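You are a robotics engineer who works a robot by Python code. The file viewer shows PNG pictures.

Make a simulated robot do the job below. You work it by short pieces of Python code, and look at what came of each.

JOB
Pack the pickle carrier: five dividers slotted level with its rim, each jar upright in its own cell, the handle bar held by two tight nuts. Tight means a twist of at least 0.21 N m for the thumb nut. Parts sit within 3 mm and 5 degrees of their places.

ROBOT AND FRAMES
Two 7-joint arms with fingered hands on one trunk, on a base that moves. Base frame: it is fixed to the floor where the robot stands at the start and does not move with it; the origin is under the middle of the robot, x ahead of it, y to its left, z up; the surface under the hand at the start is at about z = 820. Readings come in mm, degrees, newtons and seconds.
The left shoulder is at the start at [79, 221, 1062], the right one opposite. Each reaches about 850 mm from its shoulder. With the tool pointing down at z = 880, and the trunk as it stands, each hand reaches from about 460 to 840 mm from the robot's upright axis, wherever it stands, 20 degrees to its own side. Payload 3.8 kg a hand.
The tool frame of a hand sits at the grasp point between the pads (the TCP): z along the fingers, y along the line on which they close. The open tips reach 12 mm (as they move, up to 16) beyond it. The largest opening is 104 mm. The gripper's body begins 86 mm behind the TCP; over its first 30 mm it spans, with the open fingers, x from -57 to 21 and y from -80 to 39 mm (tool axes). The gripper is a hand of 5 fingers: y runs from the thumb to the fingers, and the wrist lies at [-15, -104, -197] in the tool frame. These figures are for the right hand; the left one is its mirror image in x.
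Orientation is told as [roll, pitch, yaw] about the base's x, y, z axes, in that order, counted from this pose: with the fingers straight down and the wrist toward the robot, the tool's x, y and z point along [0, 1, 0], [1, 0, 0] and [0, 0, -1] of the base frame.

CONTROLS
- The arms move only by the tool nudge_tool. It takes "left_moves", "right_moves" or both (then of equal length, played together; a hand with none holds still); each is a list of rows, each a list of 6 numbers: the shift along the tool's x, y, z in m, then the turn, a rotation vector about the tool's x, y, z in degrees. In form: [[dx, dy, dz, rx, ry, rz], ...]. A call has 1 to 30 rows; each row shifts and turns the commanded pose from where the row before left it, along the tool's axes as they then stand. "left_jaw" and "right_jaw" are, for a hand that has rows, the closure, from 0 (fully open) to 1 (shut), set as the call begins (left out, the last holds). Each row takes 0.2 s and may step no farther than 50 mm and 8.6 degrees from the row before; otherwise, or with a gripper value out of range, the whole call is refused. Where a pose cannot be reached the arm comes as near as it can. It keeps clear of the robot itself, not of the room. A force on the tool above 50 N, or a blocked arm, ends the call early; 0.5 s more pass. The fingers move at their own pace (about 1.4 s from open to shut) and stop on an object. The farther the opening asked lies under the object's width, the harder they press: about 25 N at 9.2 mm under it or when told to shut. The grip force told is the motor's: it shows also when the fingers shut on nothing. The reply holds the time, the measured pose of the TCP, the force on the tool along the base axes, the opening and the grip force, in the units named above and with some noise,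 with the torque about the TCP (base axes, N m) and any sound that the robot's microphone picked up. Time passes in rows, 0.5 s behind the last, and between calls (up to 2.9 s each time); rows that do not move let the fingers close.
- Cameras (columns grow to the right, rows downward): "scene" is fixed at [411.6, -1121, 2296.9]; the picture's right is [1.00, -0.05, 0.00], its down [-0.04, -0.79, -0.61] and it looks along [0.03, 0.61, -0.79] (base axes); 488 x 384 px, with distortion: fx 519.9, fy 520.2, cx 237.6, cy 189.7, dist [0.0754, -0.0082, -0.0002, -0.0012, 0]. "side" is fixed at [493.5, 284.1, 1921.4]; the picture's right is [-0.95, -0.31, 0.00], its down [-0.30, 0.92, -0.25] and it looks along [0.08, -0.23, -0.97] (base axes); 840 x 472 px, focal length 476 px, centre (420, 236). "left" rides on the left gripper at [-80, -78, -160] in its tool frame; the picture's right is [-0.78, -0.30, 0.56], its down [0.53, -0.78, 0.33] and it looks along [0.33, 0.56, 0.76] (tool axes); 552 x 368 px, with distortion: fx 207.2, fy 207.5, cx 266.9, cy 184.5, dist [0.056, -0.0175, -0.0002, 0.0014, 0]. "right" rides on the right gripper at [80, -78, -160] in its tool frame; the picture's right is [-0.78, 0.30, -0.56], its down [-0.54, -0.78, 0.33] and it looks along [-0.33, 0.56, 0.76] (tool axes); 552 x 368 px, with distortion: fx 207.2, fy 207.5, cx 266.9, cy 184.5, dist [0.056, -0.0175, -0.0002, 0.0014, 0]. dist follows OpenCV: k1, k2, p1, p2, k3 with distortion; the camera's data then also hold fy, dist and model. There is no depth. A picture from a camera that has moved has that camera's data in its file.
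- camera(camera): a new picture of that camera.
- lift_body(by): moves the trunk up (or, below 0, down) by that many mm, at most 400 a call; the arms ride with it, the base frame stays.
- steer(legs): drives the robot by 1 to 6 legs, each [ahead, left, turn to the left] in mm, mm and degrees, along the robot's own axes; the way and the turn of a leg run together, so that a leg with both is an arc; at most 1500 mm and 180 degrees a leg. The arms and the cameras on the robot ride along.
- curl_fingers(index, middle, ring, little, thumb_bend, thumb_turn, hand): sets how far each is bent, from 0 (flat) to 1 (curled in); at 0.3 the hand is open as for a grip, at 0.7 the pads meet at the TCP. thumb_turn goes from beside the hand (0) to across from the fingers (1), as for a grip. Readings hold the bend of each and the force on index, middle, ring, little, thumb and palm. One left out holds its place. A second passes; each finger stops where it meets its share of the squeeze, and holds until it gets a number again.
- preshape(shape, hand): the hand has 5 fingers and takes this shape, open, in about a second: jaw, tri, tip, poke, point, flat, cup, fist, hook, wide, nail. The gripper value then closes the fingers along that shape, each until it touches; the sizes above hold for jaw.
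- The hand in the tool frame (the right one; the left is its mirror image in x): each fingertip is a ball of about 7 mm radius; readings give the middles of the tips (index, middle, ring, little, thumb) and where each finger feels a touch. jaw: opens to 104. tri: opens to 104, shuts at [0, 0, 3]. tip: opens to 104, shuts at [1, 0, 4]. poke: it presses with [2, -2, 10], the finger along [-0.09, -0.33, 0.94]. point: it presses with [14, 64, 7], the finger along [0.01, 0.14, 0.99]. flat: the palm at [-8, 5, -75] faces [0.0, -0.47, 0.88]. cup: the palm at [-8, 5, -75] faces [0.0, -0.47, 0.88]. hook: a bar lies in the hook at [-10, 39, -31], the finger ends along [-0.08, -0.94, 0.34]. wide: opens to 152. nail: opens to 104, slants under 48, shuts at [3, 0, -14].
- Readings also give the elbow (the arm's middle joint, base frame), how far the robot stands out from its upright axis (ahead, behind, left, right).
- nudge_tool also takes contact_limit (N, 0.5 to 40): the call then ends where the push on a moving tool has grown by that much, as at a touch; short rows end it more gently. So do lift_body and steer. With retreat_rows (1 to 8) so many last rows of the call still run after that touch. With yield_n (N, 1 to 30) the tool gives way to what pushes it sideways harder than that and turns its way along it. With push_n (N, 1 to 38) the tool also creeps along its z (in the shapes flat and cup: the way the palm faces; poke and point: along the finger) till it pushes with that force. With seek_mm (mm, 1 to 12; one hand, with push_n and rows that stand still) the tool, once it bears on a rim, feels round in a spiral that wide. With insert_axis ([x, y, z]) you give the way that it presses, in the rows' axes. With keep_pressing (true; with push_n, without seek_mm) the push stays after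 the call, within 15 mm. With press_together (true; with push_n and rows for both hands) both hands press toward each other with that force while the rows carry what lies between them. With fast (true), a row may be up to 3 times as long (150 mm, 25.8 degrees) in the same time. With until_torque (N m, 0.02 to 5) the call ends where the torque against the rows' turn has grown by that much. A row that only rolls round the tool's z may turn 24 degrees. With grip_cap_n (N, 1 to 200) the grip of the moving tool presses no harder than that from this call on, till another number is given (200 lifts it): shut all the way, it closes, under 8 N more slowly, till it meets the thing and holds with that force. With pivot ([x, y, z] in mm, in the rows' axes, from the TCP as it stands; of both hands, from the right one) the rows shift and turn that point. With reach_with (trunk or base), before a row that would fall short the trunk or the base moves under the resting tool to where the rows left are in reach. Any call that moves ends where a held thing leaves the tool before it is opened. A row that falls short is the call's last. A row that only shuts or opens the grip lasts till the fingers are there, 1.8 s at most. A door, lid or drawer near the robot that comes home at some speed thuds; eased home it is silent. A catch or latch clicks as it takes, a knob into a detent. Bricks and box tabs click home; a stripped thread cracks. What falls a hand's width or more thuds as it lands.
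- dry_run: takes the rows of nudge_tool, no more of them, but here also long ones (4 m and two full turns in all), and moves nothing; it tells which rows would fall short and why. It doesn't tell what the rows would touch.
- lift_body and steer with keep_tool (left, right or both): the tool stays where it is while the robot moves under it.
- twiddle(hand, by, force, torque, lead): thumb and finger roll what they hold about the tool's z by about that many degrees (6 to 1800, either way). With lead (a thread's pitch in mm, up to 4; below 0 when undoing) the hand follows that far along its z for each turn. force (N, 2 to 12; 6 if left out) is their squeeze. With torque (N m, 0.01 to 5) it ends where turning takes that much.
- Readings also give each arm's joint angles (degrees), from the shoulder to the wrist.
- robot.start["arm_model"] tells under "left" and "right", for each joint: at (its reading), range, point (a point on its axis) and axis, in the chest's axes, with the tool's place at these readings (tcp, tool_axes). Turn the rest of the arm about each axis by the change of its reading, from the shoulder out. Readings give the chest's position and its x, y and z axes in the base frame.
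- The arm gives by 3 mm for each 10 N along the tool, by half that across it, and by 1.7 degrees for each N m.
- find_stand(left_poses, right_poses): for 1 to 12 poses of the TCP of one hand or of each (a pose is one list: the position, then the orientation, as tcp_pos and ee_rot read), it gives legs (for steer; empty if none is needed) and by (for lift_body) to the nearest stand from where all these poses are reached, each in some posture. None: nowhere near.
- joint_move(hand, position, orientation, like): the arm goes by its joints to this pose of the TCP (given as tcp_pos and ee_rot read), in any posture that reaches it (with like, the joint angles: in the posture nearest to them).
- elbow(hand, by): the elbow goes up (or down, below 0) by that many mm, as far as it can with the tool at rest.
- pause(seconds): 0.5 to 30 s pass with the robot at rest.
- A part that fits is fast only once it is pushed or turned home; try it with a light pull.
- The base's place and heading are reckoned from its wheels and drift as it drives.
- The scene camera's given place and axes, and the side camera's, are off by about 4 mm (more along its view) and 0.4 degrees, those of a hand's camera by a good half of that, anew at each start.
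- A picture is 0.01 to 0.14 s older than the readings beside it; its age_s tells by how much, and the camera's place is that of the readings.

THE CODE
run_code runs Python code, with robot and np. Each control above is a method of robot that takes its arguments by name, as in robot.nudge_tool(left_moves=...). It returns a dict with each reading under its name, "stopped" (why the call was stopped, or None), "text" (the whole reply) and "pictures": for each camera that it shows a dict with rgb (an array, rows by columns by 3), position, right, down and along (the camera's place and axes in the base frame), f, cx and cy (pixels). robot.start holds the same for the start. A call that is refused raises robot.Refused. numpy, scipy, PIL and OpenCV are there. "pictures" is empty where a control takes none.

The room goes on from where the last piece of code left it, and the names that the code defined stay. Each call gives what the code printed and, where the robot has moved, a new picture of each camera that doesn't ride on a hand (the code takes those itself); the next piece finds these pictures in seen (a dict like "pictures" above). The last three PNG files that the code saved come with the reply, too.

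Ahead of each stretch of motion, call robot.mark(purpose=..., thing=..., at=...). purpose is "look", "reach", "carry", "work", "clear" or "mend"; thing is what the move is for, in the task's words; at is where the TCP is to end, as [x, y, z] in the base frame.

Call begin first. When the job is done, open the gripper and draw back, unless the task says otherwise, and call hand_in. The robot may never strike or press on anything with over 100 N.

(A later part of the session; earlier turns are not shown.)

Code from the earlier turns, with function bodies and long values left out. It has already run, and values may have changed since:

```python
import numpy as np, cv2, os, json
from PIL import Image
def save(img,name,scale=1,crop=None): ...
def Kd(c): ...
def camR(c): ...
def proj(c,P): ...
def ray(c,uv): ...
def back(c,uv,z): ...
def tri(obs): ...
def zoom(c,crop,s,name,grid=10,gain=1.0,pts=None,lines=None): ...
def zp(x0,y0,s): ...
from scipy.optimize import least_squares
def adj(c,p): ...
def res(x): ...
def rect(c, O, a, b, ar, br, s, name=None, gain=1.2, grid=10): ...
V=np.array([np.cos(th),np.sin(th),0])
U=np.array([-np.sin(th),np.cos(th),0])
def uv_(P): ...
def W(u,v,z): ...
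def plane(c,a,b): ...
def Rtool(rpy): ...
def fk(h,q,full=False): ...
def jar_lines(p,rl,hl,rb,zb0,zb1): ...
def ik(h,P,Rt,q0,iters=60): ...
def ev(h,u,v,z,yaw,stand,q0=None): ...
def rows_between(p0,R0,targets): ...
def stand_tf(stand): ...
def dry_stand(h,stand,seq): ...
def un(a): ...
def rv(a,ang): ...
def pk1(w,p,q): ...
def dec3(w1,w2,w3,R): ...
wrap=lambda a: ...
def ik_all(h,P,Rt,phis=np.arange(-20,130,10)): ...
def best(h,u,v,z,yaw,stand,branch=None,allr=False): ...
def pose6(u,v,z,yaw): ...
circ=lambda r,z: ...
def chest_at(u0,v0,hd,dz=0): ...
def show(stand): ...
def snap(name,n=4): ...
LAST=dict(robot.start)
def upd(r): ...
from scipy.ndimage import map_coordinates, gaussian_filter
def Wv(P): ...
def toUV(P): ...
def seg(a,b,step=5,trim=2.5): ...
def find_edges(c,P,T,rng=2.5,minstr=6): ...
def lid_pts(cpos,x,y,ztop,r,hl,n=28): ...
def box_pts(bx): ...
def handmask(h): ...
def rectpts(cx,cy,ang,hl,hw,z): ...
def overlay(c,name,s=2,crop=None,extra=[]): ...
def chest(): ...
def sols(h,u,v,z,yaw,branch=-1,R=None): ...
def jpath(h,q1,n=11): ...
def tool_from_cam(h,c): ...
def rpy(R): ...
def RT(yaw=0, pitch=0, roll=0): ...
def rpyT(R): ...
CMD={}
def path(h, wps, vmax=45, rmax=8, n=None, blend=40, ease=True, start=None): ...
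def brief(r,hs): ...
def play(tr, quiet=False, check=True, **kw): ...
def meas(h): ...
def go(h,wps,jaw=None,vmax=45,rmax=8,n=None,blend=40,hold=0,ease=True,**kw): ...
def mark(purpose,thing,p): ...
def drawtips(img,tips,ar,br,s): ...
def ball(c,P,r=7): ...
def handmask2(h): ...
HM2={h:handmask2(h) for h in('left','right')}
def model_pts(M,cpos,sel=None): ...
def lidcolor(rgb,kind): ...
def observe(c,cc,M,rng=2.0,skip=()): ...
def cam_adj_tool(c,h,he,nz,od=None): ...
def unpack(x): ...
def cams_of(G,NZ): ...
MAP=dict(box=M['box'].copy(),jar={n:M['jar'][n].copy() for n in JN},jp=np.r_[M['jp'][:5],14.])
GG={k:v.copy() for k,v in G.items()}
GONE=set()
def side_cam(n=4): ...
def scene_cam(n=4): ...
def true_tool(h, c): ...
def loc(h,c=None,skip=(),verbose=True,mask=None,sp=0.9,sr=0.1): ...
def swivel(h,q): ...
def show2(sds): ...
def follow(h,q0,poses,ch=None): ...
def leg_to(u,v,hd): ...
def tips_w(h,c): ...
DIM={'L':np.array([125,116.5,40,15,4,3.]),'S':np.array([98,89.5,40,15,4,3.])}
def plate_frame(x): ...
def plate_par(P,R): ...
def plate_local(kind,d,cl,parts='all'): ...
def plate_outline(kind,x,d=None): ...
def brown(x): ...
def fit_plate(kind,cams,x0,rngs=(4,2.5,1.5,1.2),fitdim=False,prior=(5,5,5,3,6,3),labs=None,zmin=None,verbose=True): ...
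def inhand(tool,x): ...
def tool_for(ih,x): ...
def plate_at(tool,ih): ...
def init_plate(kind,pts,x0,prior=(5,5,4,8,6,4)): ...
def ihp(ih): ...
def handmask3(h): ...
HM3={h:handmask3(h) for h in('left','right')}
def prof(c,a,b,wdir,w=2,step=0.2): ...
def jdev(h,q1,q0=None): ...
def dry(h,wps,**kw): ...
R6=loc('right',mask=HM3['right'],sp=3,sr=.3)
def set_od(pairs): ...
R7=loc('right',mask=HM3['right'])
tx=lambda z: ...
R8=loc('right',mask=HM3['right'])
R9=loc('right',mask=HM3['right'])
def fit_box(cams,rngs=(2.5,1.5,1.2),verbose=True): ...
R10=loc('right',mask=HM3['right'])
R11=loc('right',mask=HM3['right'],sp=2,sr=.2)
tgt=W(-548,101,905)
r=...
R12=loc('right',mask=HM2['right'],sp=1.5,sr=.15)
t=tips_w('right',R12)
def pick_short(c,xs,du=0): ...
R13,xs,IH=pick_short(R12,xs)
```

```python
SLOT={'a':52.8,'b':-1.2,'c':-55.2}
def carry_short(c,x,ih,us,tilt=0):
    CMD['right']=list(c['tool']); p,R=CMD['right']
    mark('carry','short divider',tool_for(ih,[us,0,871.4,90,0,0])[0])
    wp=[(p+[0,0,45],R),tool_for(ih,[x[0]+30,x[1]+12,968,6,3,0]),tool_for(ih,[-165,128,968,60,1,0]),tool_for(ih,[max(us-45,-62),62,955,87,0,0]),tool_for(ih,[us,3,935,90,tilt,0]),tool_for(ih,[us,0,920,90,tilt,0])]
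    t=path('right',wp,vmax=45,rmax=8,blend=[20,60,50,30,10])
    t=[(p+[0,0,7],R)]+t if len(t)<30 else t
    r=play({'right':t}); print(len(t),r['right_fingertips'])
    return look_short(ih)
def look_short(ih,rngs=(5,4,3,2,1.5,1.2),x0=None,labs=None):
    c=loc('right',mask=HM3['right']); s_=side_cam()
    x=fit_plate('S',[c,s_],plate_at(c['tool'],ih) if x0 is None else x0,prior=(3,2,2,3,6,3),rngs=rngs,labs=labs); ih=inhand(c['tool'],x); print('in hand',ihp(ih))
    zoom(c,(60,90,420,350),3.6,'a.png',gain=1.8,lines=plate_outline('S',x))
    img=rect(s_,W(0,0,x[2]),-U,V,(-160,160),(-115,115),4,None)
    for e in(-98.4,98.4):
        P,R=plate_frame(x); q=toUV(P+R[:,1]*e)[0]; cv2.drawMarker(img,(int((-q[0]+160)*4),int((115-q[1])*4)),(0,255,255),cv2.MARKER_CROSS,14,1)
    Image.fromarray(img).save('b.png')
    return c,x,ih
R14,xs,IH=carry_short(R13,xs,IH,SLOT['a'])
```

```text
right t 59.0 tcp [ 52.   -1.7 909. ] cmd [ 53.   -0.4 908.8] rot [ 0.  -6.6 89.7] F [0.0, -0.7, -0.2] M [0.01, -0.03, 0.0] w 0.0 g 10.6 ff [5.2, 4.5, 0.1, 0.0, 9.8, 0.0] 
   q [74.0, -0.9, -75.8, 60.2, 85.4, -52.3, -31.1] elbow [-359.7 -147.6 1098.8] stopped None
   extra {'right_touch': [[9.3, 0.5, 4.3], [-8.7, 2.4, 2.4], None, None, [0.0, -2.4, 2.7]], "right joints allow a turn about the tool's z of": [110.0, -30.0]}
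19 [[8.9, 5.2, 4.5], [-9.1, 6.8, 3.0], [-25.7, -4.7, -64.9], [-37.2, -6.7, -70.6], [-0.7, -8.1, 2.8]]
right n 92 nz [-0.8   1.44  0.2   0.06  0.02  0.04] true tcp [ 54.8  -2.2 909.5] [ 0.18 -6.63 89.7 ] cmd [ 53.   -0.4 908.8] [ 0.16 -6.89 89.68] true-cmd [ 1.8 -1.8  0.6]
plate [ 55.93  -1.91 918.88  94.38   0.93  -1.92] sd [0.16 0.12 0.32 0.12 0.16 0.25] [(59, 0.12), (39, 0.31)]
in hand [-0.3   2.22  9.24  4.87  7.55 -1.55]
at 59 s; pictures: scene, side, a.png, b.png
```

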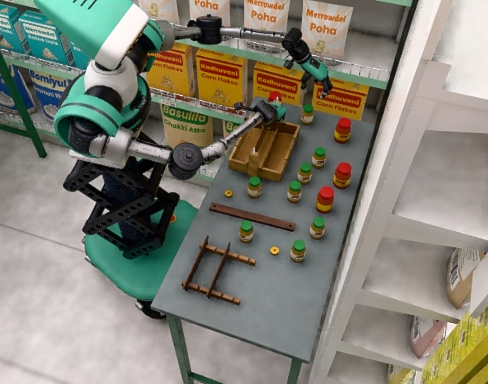

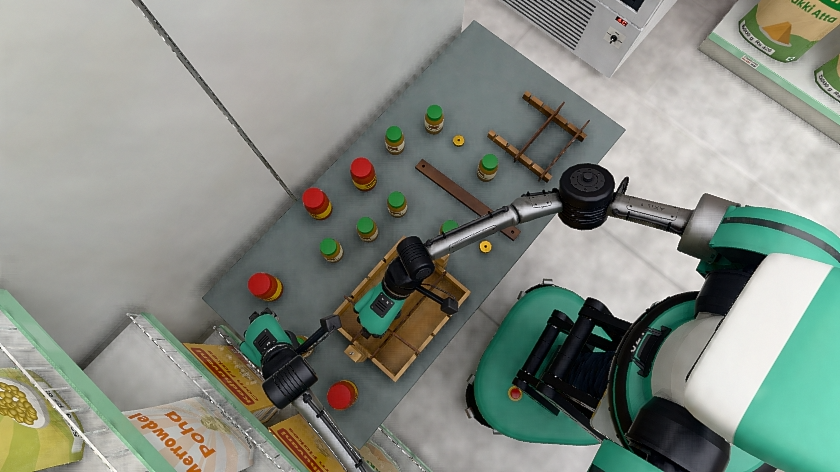

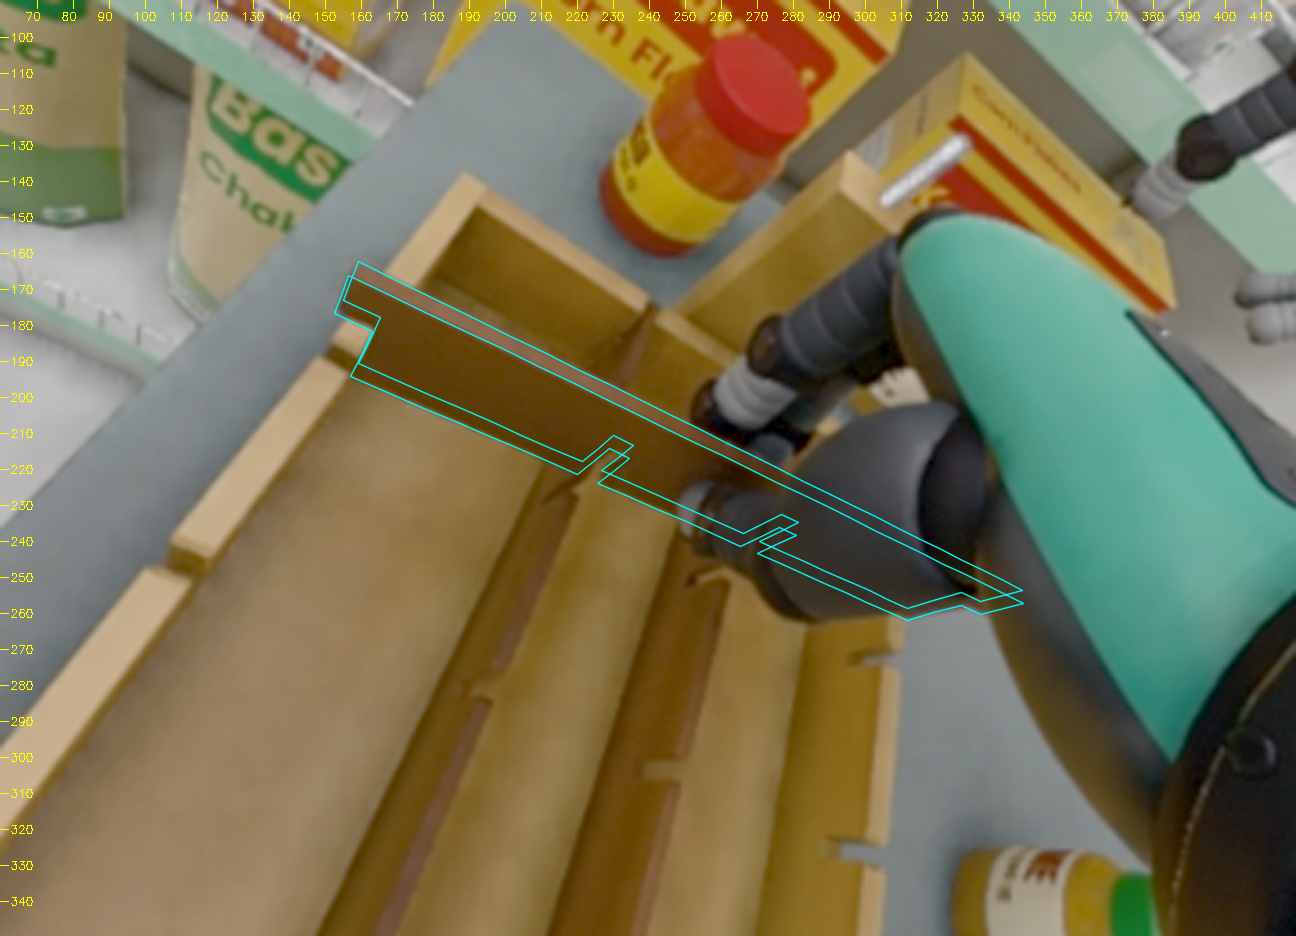

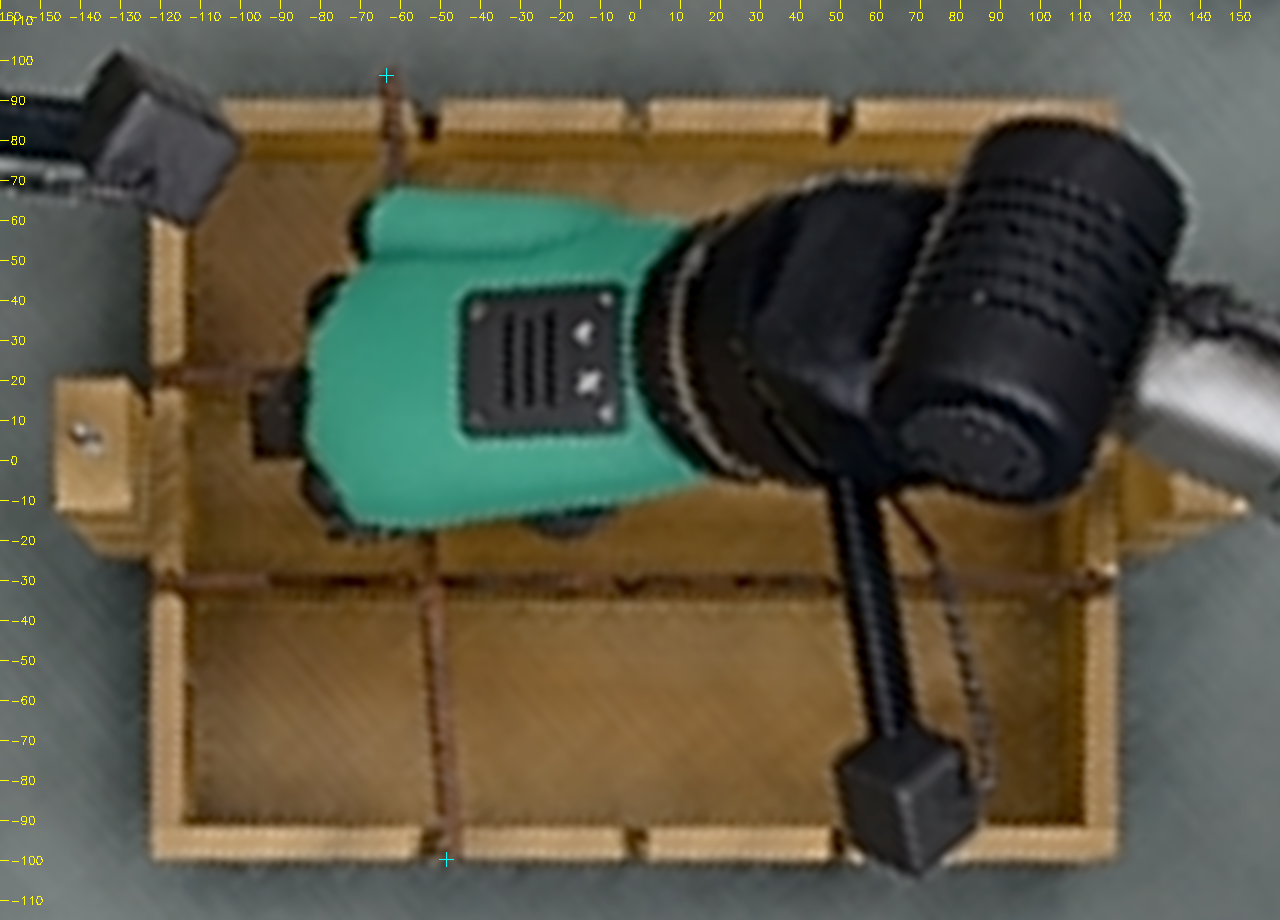

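```python
def recal(h,cams,fit_od=True):
    x=np.r_[GG[h],GG['od'],np.zeros(6*len(cams))]
    obs=[]
    for c in cams:
        e,n,ok,ids=observe(c['raw'],c,MAP,1.3,skip=GONE); P=model_pts(MAP,c['position'])[0][ok]; obs.append((P,e[ok],n[ok]))
    def f(x):
        r=[x[:6]/([2]*3+[.25]*3),x[6:9]/[4,4,.4],x[9:]/np.tile([.6]*3+[.06]*3,len(cams))]
        for i,(c,(P,e,n)) in enumerate(zip(cams,obs)):
            d=np.einsum('ij,ij->i',proj(cam_adj_tool(c['raw'],h,x[:6],x[9+6*i:15+6*i],x[6:9]),P)-e,n)/0.3; r.append(np.sign(d)*np.sqrt(np.log1p(d*d))*0.5)
        return np.concatenate(r)
    x=least_squares(f,x,max_nfev=10,x_scale='jac').x
    print('he',np.round(x[:6],2),'od',np.round(x[6:9],2)); print(np.round(x[9:].reshape(-1,6),2)); return x
xr=recal('right',[R6,R7,R8,R9,R10,R11,R12,R14])
rect(R14,W(0,0,871.4),-U,V,(-140,140),(-110,110),4.5,'a.png')
```

```text
he [-1.02 -0.28 -0.66 -0.24  0.04  0.17] od [-0.53  2.56 -0.03]
[[-0.22 -0.45  0.11 -0.05  0.01 -0.01]
 [ 0.61  0.17  0.21  0.02 -0.04 -0.01]
 [ 0.65  0.69  0.46  0.03 -0.02  0.03]
 [-1.06  0.61 -0.06 -0.02  0.02  0.03]
 [-0.55 -0.05  0.13 -0.    0.01 -0.01]
 [ 0.34  0.02 -0.49  0.04 -0.01 -0.02]
 [ 0.03 -1.   -0.54 -0.03  0.01 -0.02]
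 [-0.37  0.43 -0.04  0.01  0.   -0.  ]]
at 59 s; pictures: a.png
```

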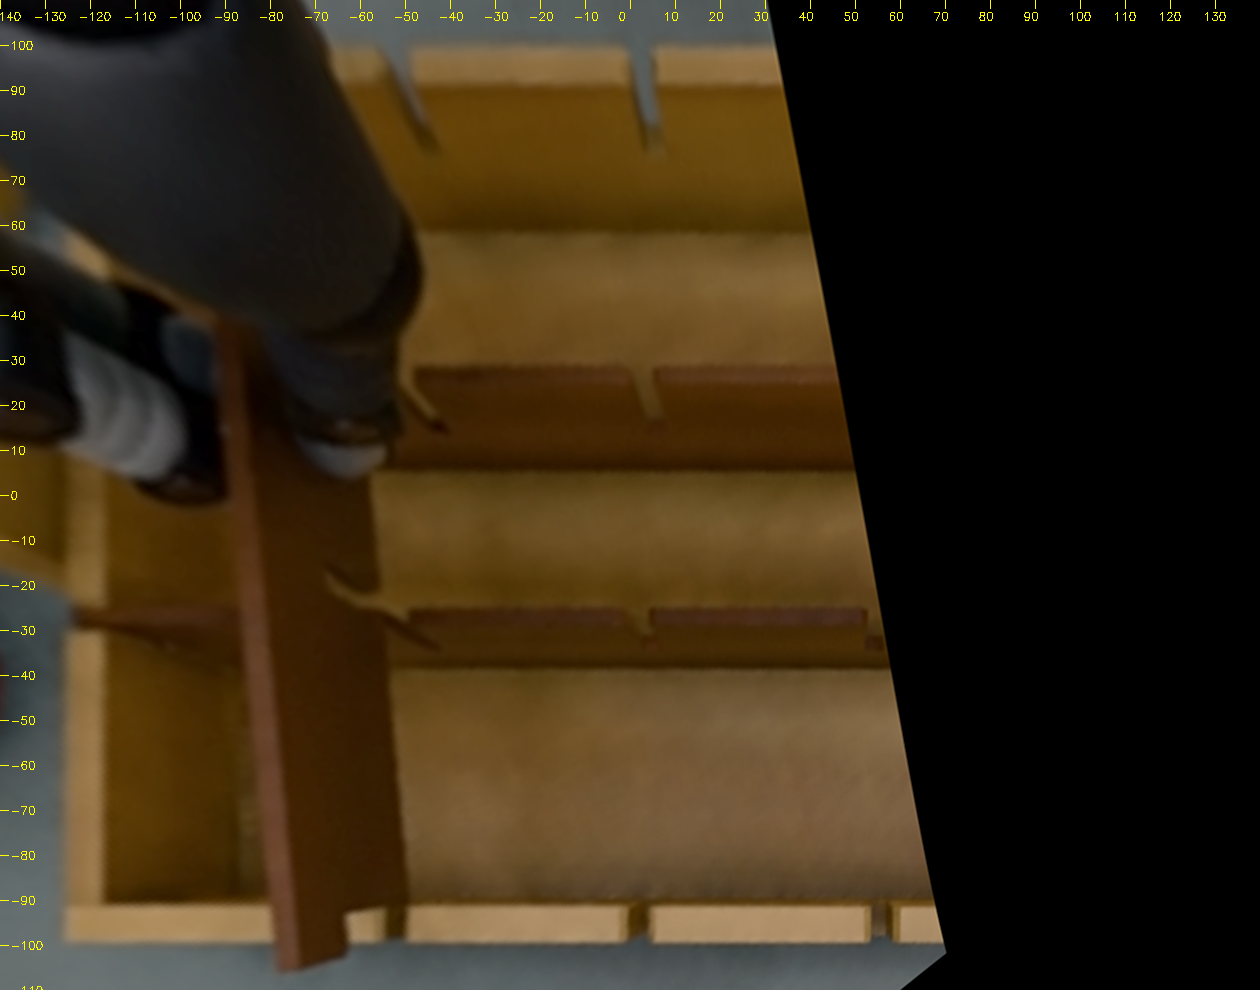

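```python
GG['right']=xr[:6].copy(); GG['od']=xr[6:9].copy()
R14=loc('right',R14['raw'],mask=HM3['right']); S14=side_cam()
xs=fit_plate('S',[R14,S14],xs,prior=(3,2,2,3,6,3),rngs=(1.5,1.2)); IH=inhand(R14['tool'],xs)
def lower_short(c,ih,us,zs,lim=2.5,tilt=0,yaw=90.05,v=0.05):
    CMD['right']=list(c['tool'])
    tr=[tool_for(ih,[us,v,z,yaw,tilt,0]) for z in zs]
    r=play({'right':tr},contact_limit=lim); print(r['right_fingertips']); return r
r=lower_short(R14,IH,SLOT['a'],(918,915.5,912.5,910,907,903,898,894.5))
R15,xs,IH=look_short(IH,rngs=(3,2,1.5,1.2))
```

```text
right n 91 nz [-0.27  0.21  0.21 -0.02 -0.02  0.03] true tcp [ 54.6  -2.9 909.4] [ 0.12 -6.56 89.78] cmd [ 53.   -0.4 908.8] [ 0.16 -6.89 89.68] true-cmd [ 1.5 -2.5  0.6]
plate [ 55.95  -1.99 919.18  94.4    0.83  -2.04] sd [0.16 0.12 0.32 0.12 0.16 0.25] [(59, 0.12), (39, 0.26)]
right t 61.0 tcp [ 49.1  -0.9 884.3] cmd [ 51.6  -1.3 884.8] rot [ 2.2 -7.5 85.3] F [-0.5, 0.4, -0.2] M [0.0, 0.02, 0.03] w 0.0 g 10.1 ff [5.2, 4.5, 0.0, 0.1, 9.8, 0.0] 
   q [71.0, 0.3, -76.2, 60.5, 83.3, -48.9, -27.7] elbow [-369.6 -149.6 1082. ] stopped None
   extra {'right_touch': [[8.1, 0.8, 3.8], [-8.6, 2.3, 2.6], None, None, [0.1, -2.8, 3.0]], "right joints allow a turn about the tool's z of": [110.0, -30.0]}
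[[8.9, 5.2, 4.5], [-9.1, 6.8, 3.0], [-25.7, -4.7, -64.9], [-37.2, -6.7, -70.6], [-0.7, -8.1, 2.8]]
right n 82 nz [-0.44  0.16  0.63  0.   -0.   -0.05] true tcp [ 50.4  -1.2 884.1] [ 2.14 -7.47 85.22] cmd [ 51.6  -1.3 884.8] [ 2.23 -7.22 85.2 ] true-cmd [-1.3  0.1 -0.7]
plate [ 53.82  -0.14 889.85  91.73  -0.11   2.69] sd [0.26 0.11 0.39 0.19 0.17 0.3 ] [(51, 0.09), (30, 0.3)]
in hand [-0.55  4.25  5.25  6.1   7.55  1.39]
at 61 s; pictures: scene, side, a.png, b.png
```

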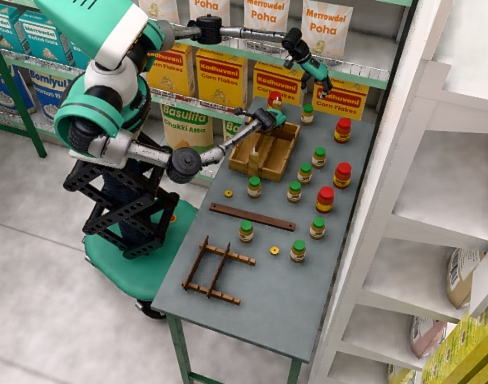

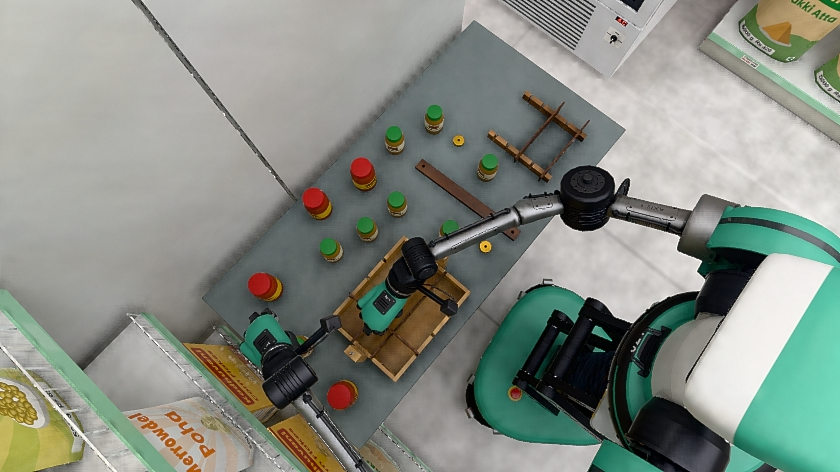

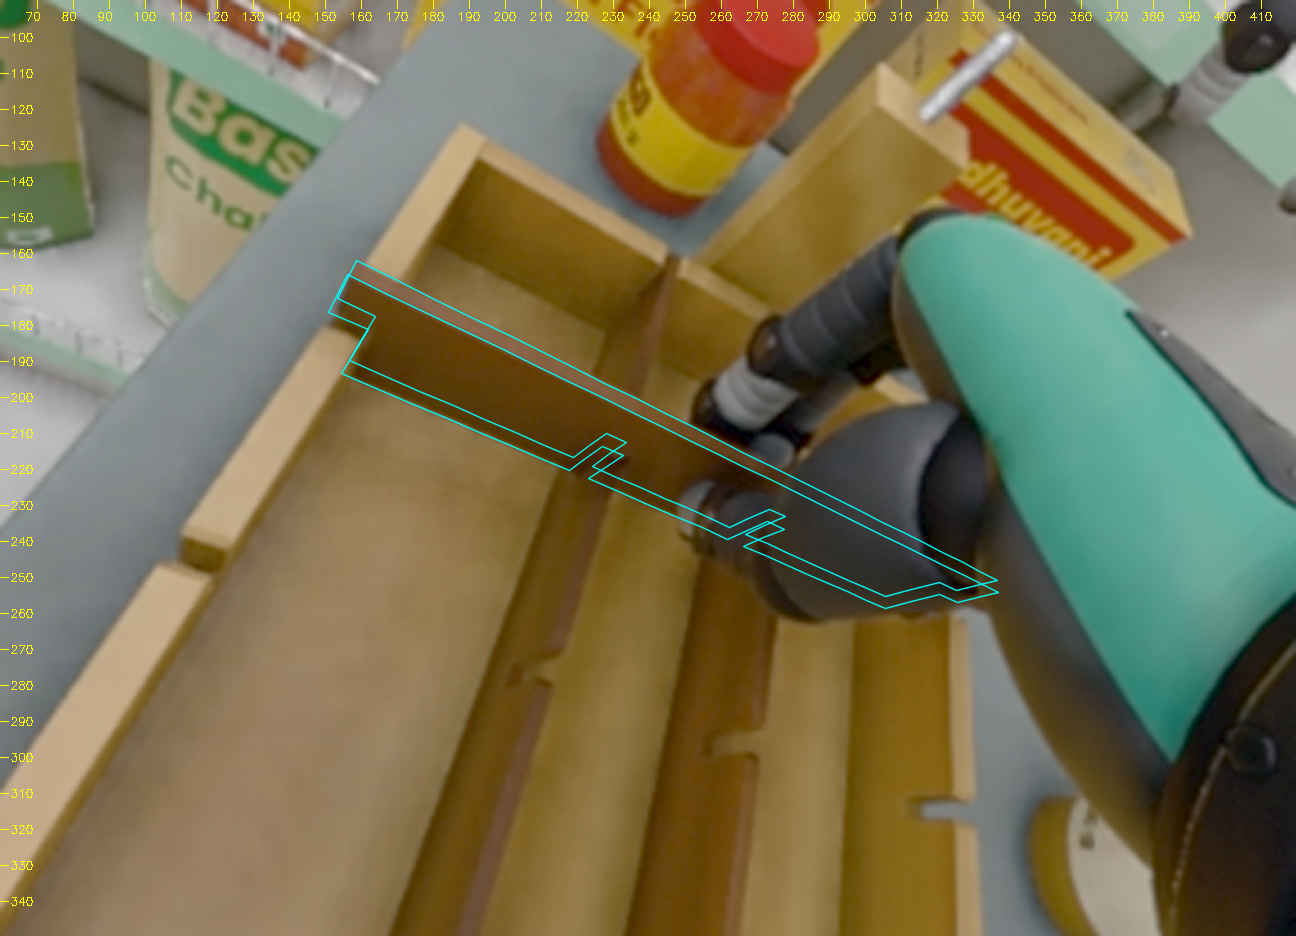

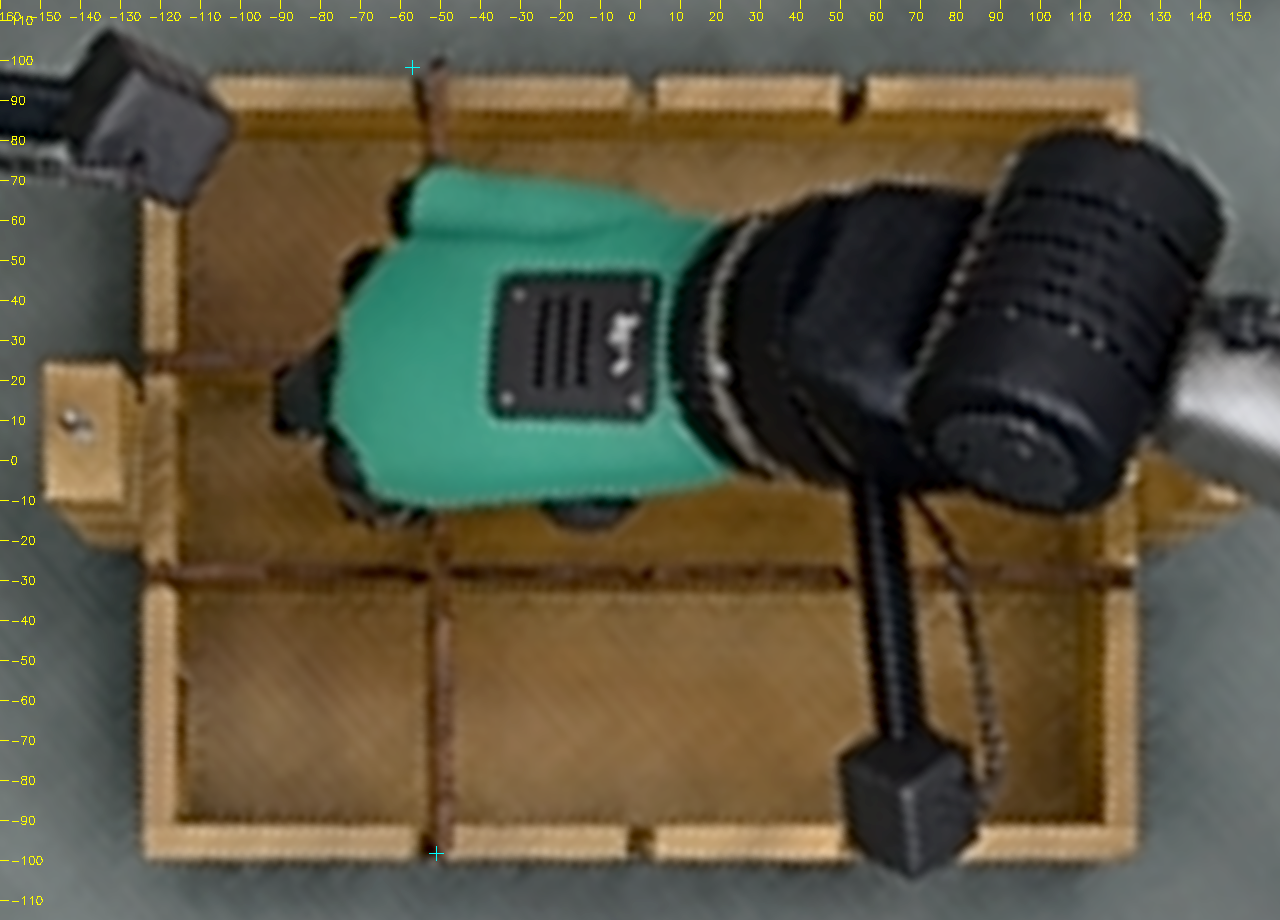

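```python
def side_line(c,x,kind,spans):
    # dark band centre of the plate in the top view, as an offset across the plate
    P,R=plate_frame(x); out=[]
    for a,b in spans:
        ys=np.linspace(a,b,int(abs(b-a))+1); xs_=np.arange(-9,9.01,0.25)
        Q=P+xs_[None,:,None]*R[:,0]+ys[:,None,None]*R[:,1]; uv=proj(c,Q.reshape(-1,3))
        g=map_coordinates(c['rgb'][...,1].astype(float),[uv[:,1],uv[:,0]],order=3).reshape(len(ys),-1).mean(0)
        i=np.argmin(g); bl=np.median(g[:10]); br=np.median(g[-10:])
        l=i
        while l>0 and g[l]<(g[i]+bl)/2: l-=1
        r_=i
        while r_<len(g)-1 and g[r_]<(g[i]+br)/2: r_+=1
        cl=R.T@(c['position']-P); H=DIM[kind][2]; sh=cl[0]*H/(cl[2]+H)
        out.append(((a+b)/2,round((xs_[l]+xs_[r_])/2-sh/2,2),xs_[r_]-xs_[l]))
    return out
IH0=inhand(R14['tool'],fit_plate('S',[R14],[55,-1.9,920.7,94.4,0.5,-1],prior=(2,2,0.15,2,3,1),rngs=(2,1.5,1.2))); print(ihp(IH0))
x1=fit_plate('S',[R15],plate_at(R15['tool'],IH0),prior=(2,2,0.15,2,3,0.5),rngs=(2,1.5,1.2)); print(ihp(inhand(R15['tool'],x1)))
S15=side_cam(8)
print(side_line(S15,x1,'S',[(40,60),(60,80),(-74,-80)]))
print(side_line(S14,plate_at(R14['tool'],IH0),'S',[(40,60),(60,80),(-68,-74)]))
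rect(S15,W(0,0,880),-U,V,(-90,-10),(-110,110),4.5,'a.png')
```

```text
plate [ 54.97  -1.59 920.71  94.82   0.33  -1.29] sd [0.15 0.15 0.15 0.17 0.18 0.34] [(59, 0.07)]
[-1.29  1.7  11.15  5.15  6.88 -0.83]
plate [ 50.42   0.53 895.33  90.57  -0.79   0.68] sd [0.16 0.14 0.15 0.17 0.18 0.33] [(46, 0.07)]
[-1.28  1.66 11.15  5.22  6.84 -0.76]
[(50.0, np.float64(1.91), np.float64(3.0)), (70.0, np.float64(1.41), np.float64(4.5)), (-77.0, np.float64(1.53), np.float64(2.75))]
[(50.0, np.float64(1.97), np.float64(2.5)), (70.0, np.float64(1.84), np.float64(3.25)), (-71.0, np.float64(1.72), np.float64(2.0))]
at 61 s; pictures: a.png
```

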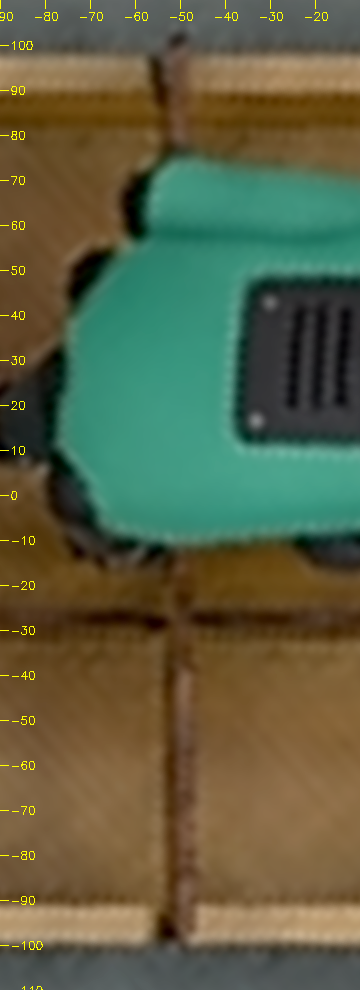

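```python
IH=inhand(R15['tool'],x1)
def look_short(ih,rngs=(5,4,3,2,1.5,1.2),x0=None,labs=None,pz=0.15,pp=1.0):
    c=loc('right',mask=HM3['right']); s_=side_cam()
    x=fit_plate('S',[c],plate_at(c['tool'],ih) if x0 is None else x0,prior=(2,2,pz,3,4,pp),rngs=rngs,labs=labs); ih=inhand(c['tool'],x); print('in hand',ihp(ih))
    zoom(c,(60,90,420,350),3.6,'a.png',gain=1.8,lines=plate_outline('S',x))
    img=rect(s_,W(0,0,x[2]),-U,V,(-160,160),(-115,115),4,None)
    for e in(-103,103):
        P,R=plate_frame(x); q=toUV(P+R[:,1]*e)[0]; cv2.drawMarker(img,(int((-q[0]+160)*4),int((115-q[1])*4)),(0,255,255),cv2.MARKER_CROSS,14,1)
    Image.fromarray(img).save('b.png')
    return c,x,ih
r=lower_short(R15,IH,52.7,(895,893.5,891.5,889.5,887.5,885,882,879),lim=3,v=0.2)
R16,xs,IH=look_short(IH,rngs=(2,1.5,1.2),labs=[0,1,6,3])
```

```text
right t 63.4 tcp [ 50.9   0.5 867.2] cmd [ 50.9  -0.4 867.1] rot [ 1.2 -6.7 84.9] F [-0.1, 0.4, 0.2] M [0.01, 0.05, 0.02] w 0.0 g 10.0 ff [5.3, 4.7, 0.0, 0.0, 9.8, 0.1] 
   q [70.0, -0.8, -77.1, 58.9, 81.6, -47.5, -27.5] elbow [-361.8 -153.3 1083.8] stopped stopped in row 8 (right hand): the force on the tool changed by as much as was asked; the commanded pose now lies on the row's line, as far along as the tool got
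   extra {'right_touch': [[9.4, 0.7, 3.3], [-8.4, 2.0, 2.9], None, None, [0.2, -2.1, 2.7]], "right joints allow a turn about the tool's z of": [100.0, -30.0], 'stopped in row 8 (right hand)': "the force on the tool changed by as much as was asked; the commanded pose now lies on the row's line, as far along as the tool got"}
[[8.9, 5.2, 4.5], [-9.1, 6.8, 3.0], [-25.7, -4.7, -64.9], [-37.2, -6.7, -70.6], [-0.7, -8.1, 2.8]]
right n 83 nz [ 0.12 -0.23  0.27 -0.   -0.04  0.02] true tcp [ 52.8  -1.5 867.5] [ 1.17 -6.78 84.78] cmd [ 50.9  -0.4 867.1] [ 1.2  -6.77 84.79] true-cmd [ 1.9 -1.1  0.3]
plate [ 53.27  -0.38 878.7   90.42  -3.17  -0.45] sd [0.19 0.26 0.15 0.61 2.61 0.93] [(28, 0.05)]
in hand [-0.8   1.89 11.12  5.66  3.69 -0.94]
at 63 s; pictures: scene, side, a.png, b.png
```

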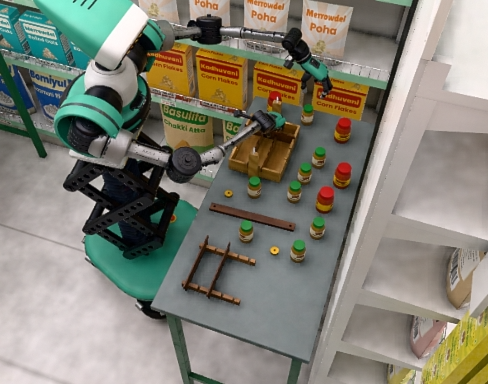

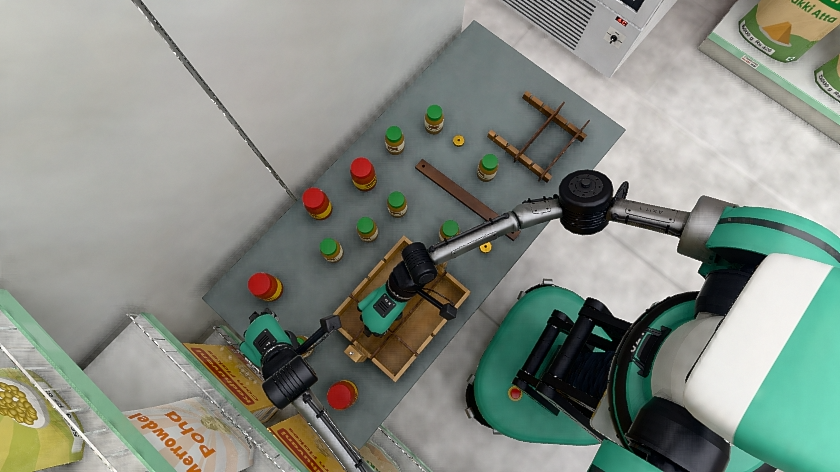

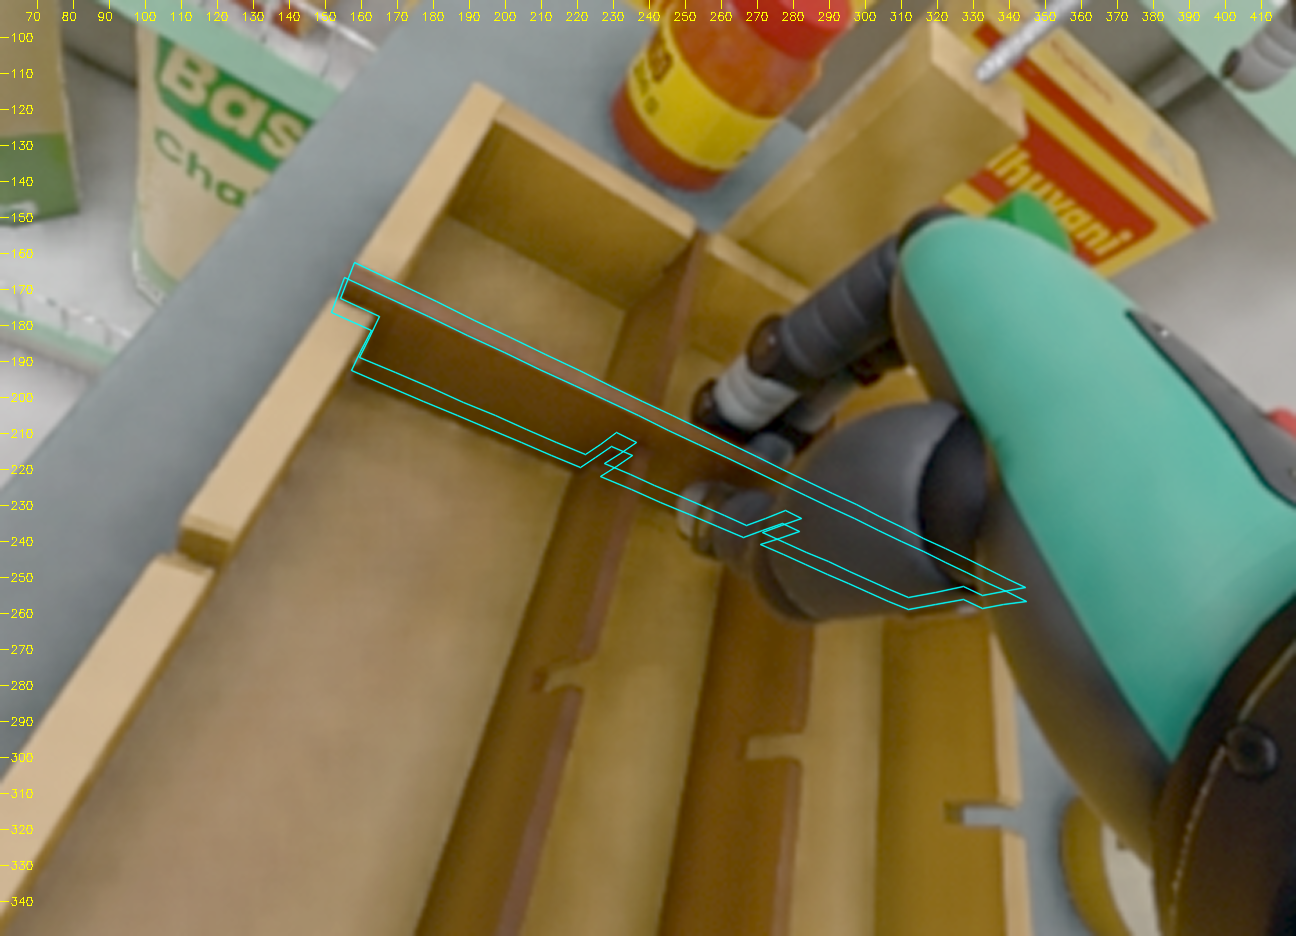

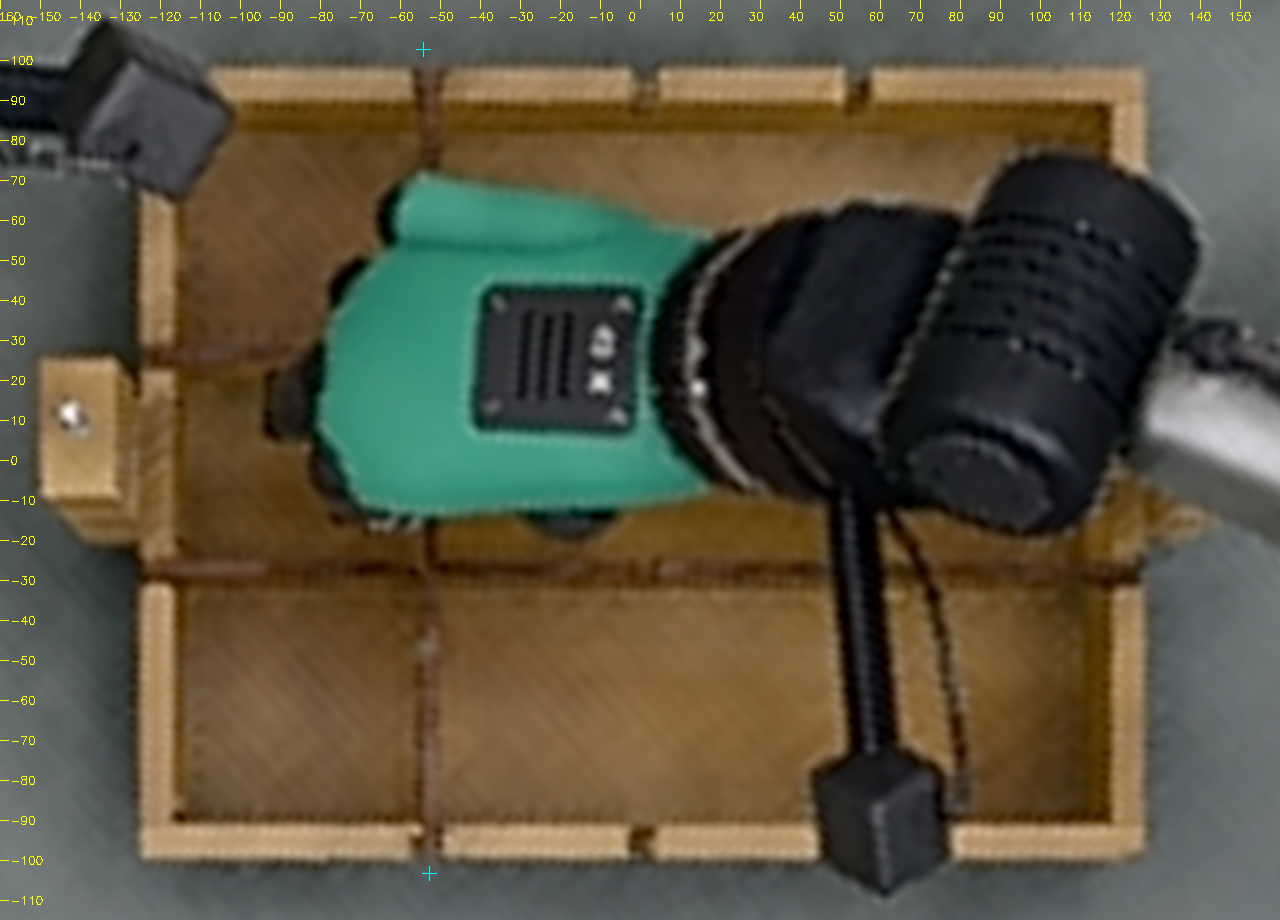

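```python
def release_and_next(c,nxt,vs):
    CMD['right']=list(c['tool']); p,R=CMD['right']
    mark('clear','short divider',p+[0,0,50])
    r=play({'right':[(p,R),(p+[0,0,2],R),(p+[0,0,12],R),(p+[0,0,30],R),(p+[0,0,42],R)]},right_jaw=0.85,quiet=True)
    c2=loc('right',mask=HM2['right'])
    zoom(c2,(60,90,420,368),3.6,'c.png',gain=1.8)
    return c2
R17=release_and_next(R16,None,None)
x=fit_plate('S',[R17],[52.8,0,871,90,0,0],prior=(0.3,1,3,0.2,2,2),rngs=(2,1.5,1.2),labs=[0,1,6])
```

```text
right n 89 nz [ 0.22  0.42  0.36 -0.01 -0.03  0.07] true tcp [ 52.6  -2.2 910.4] [ 1.16 -6.8  84.73] cmd [ 52.8  -1.5 909.5] [ 1.17 -6.78 84.78] true-cmd [-0.2 -0.7  0.9]
plate [ 52.79  -0.31 870.52  90.    -0.03   0.49] sd [0.29 0.18 0.67 0.2  1.81 0.5 ] [(31, 0.07)]
at 66 s; pictures: scene, side, c.png
```

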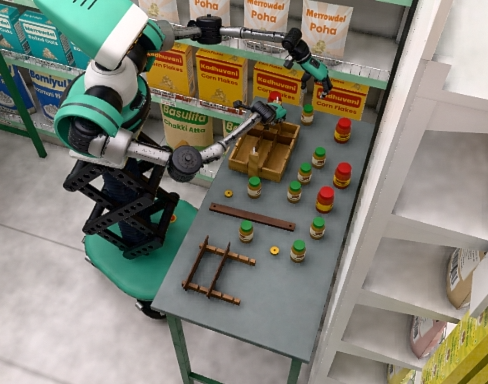

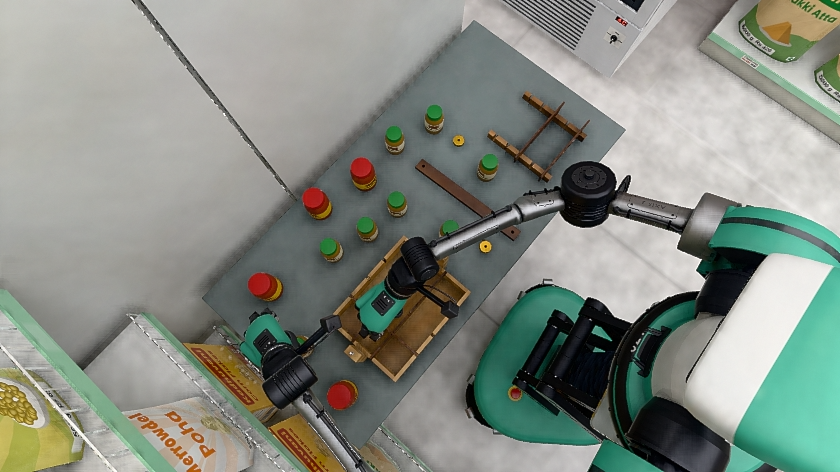

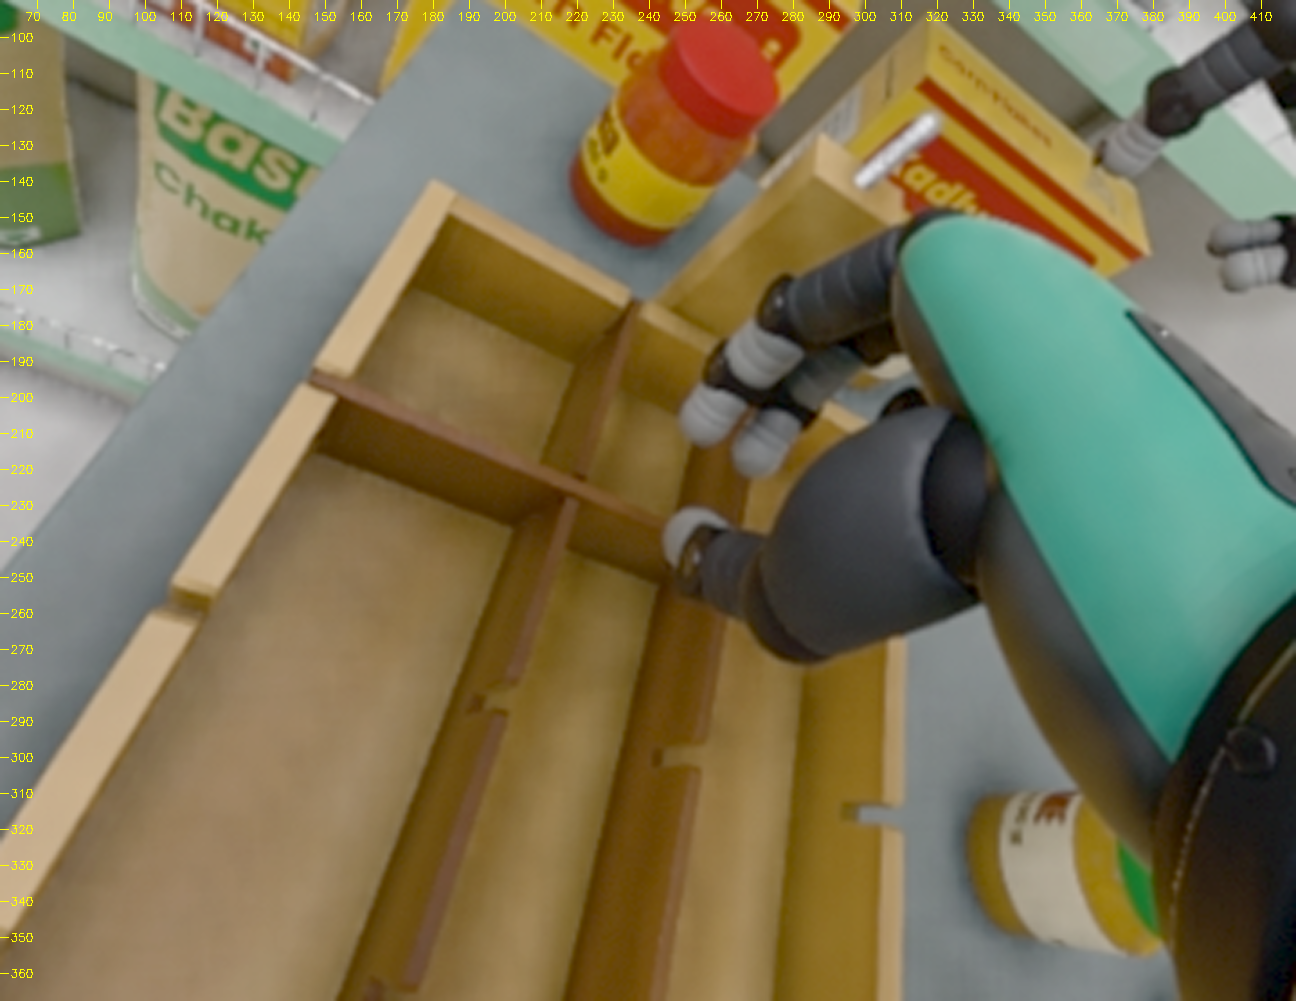

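```python
def to_rack(c,v,du=0):
    CMD['right']=list(c['tool']); u0=toUV(CMD['right'][0])[0][0]
    mark('reach','short divider in the rack',W(-546+du,v,851))
    wp=[(W(u0-15,15,985),RT(80,-5)),(W(-135,45,1015),RT(60,-4)),(W(-480,v+15,955),RT(8,-3)),(W(-546+du,v,915),RT(0,-3)),(W(-546+du,v,885),RT(0,-3))]
    r=go('right',wp,blend=[40,50,50,15])
    c=loc('right',mask=HM2['right'],sp=0.6)
    x=fit_plate('S',[c],[-547,v,860.5,0,0,0],prior=(2,2,0.2,1,3,0.2),rngs=(3,2,1.5,1.2))
    zoom(c,(60,100,420,368),3.6,'a.png',gain=1.8,lines=plate_outline('S',x))
    return c,x
R18,xs=to_rack(R17,25.8)
```

```text
right t 69.7 tcp [-548.8   29.8  883.7] cmd [-546.    25.8  885. ] rot [ 0.3 -2.9  0.4] F [0.6, 0.3, -0.3] M [0.06, 0.02, -0.01] w 17.9 g 0.0 ff [0.0, 0.0, 0.0, 0.0, 0.0, 0.1] 
   q [55.5, 91.0, -72.2, 116.6, 47.0, -40.8, 54.6] elbow [-716.8 -355.9 1189. ] stopped None
   extra {"right joints allow a turn about the tool's z of": [140.0, -20.0]}
right n 38 nz [ 0.99 -0.95  0.28 -0.03 -0.03 -0.1 ] true tcp [-547.5   29.5  883.9] [ 0.27 -2.85  0.29] cmd [-546.    25.8  885. ] [ 0. -3. -0.] true-cmd [-1.5  3.7 -1.1]
plate [-545.56   27.46  860.58   -0.16    2.76   -0.09] sd [0.13 0.13 0.2  0.12 0.16 0.19] [(68, 0.07)]
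at 70 s; pictures: scene, side, a.png
```

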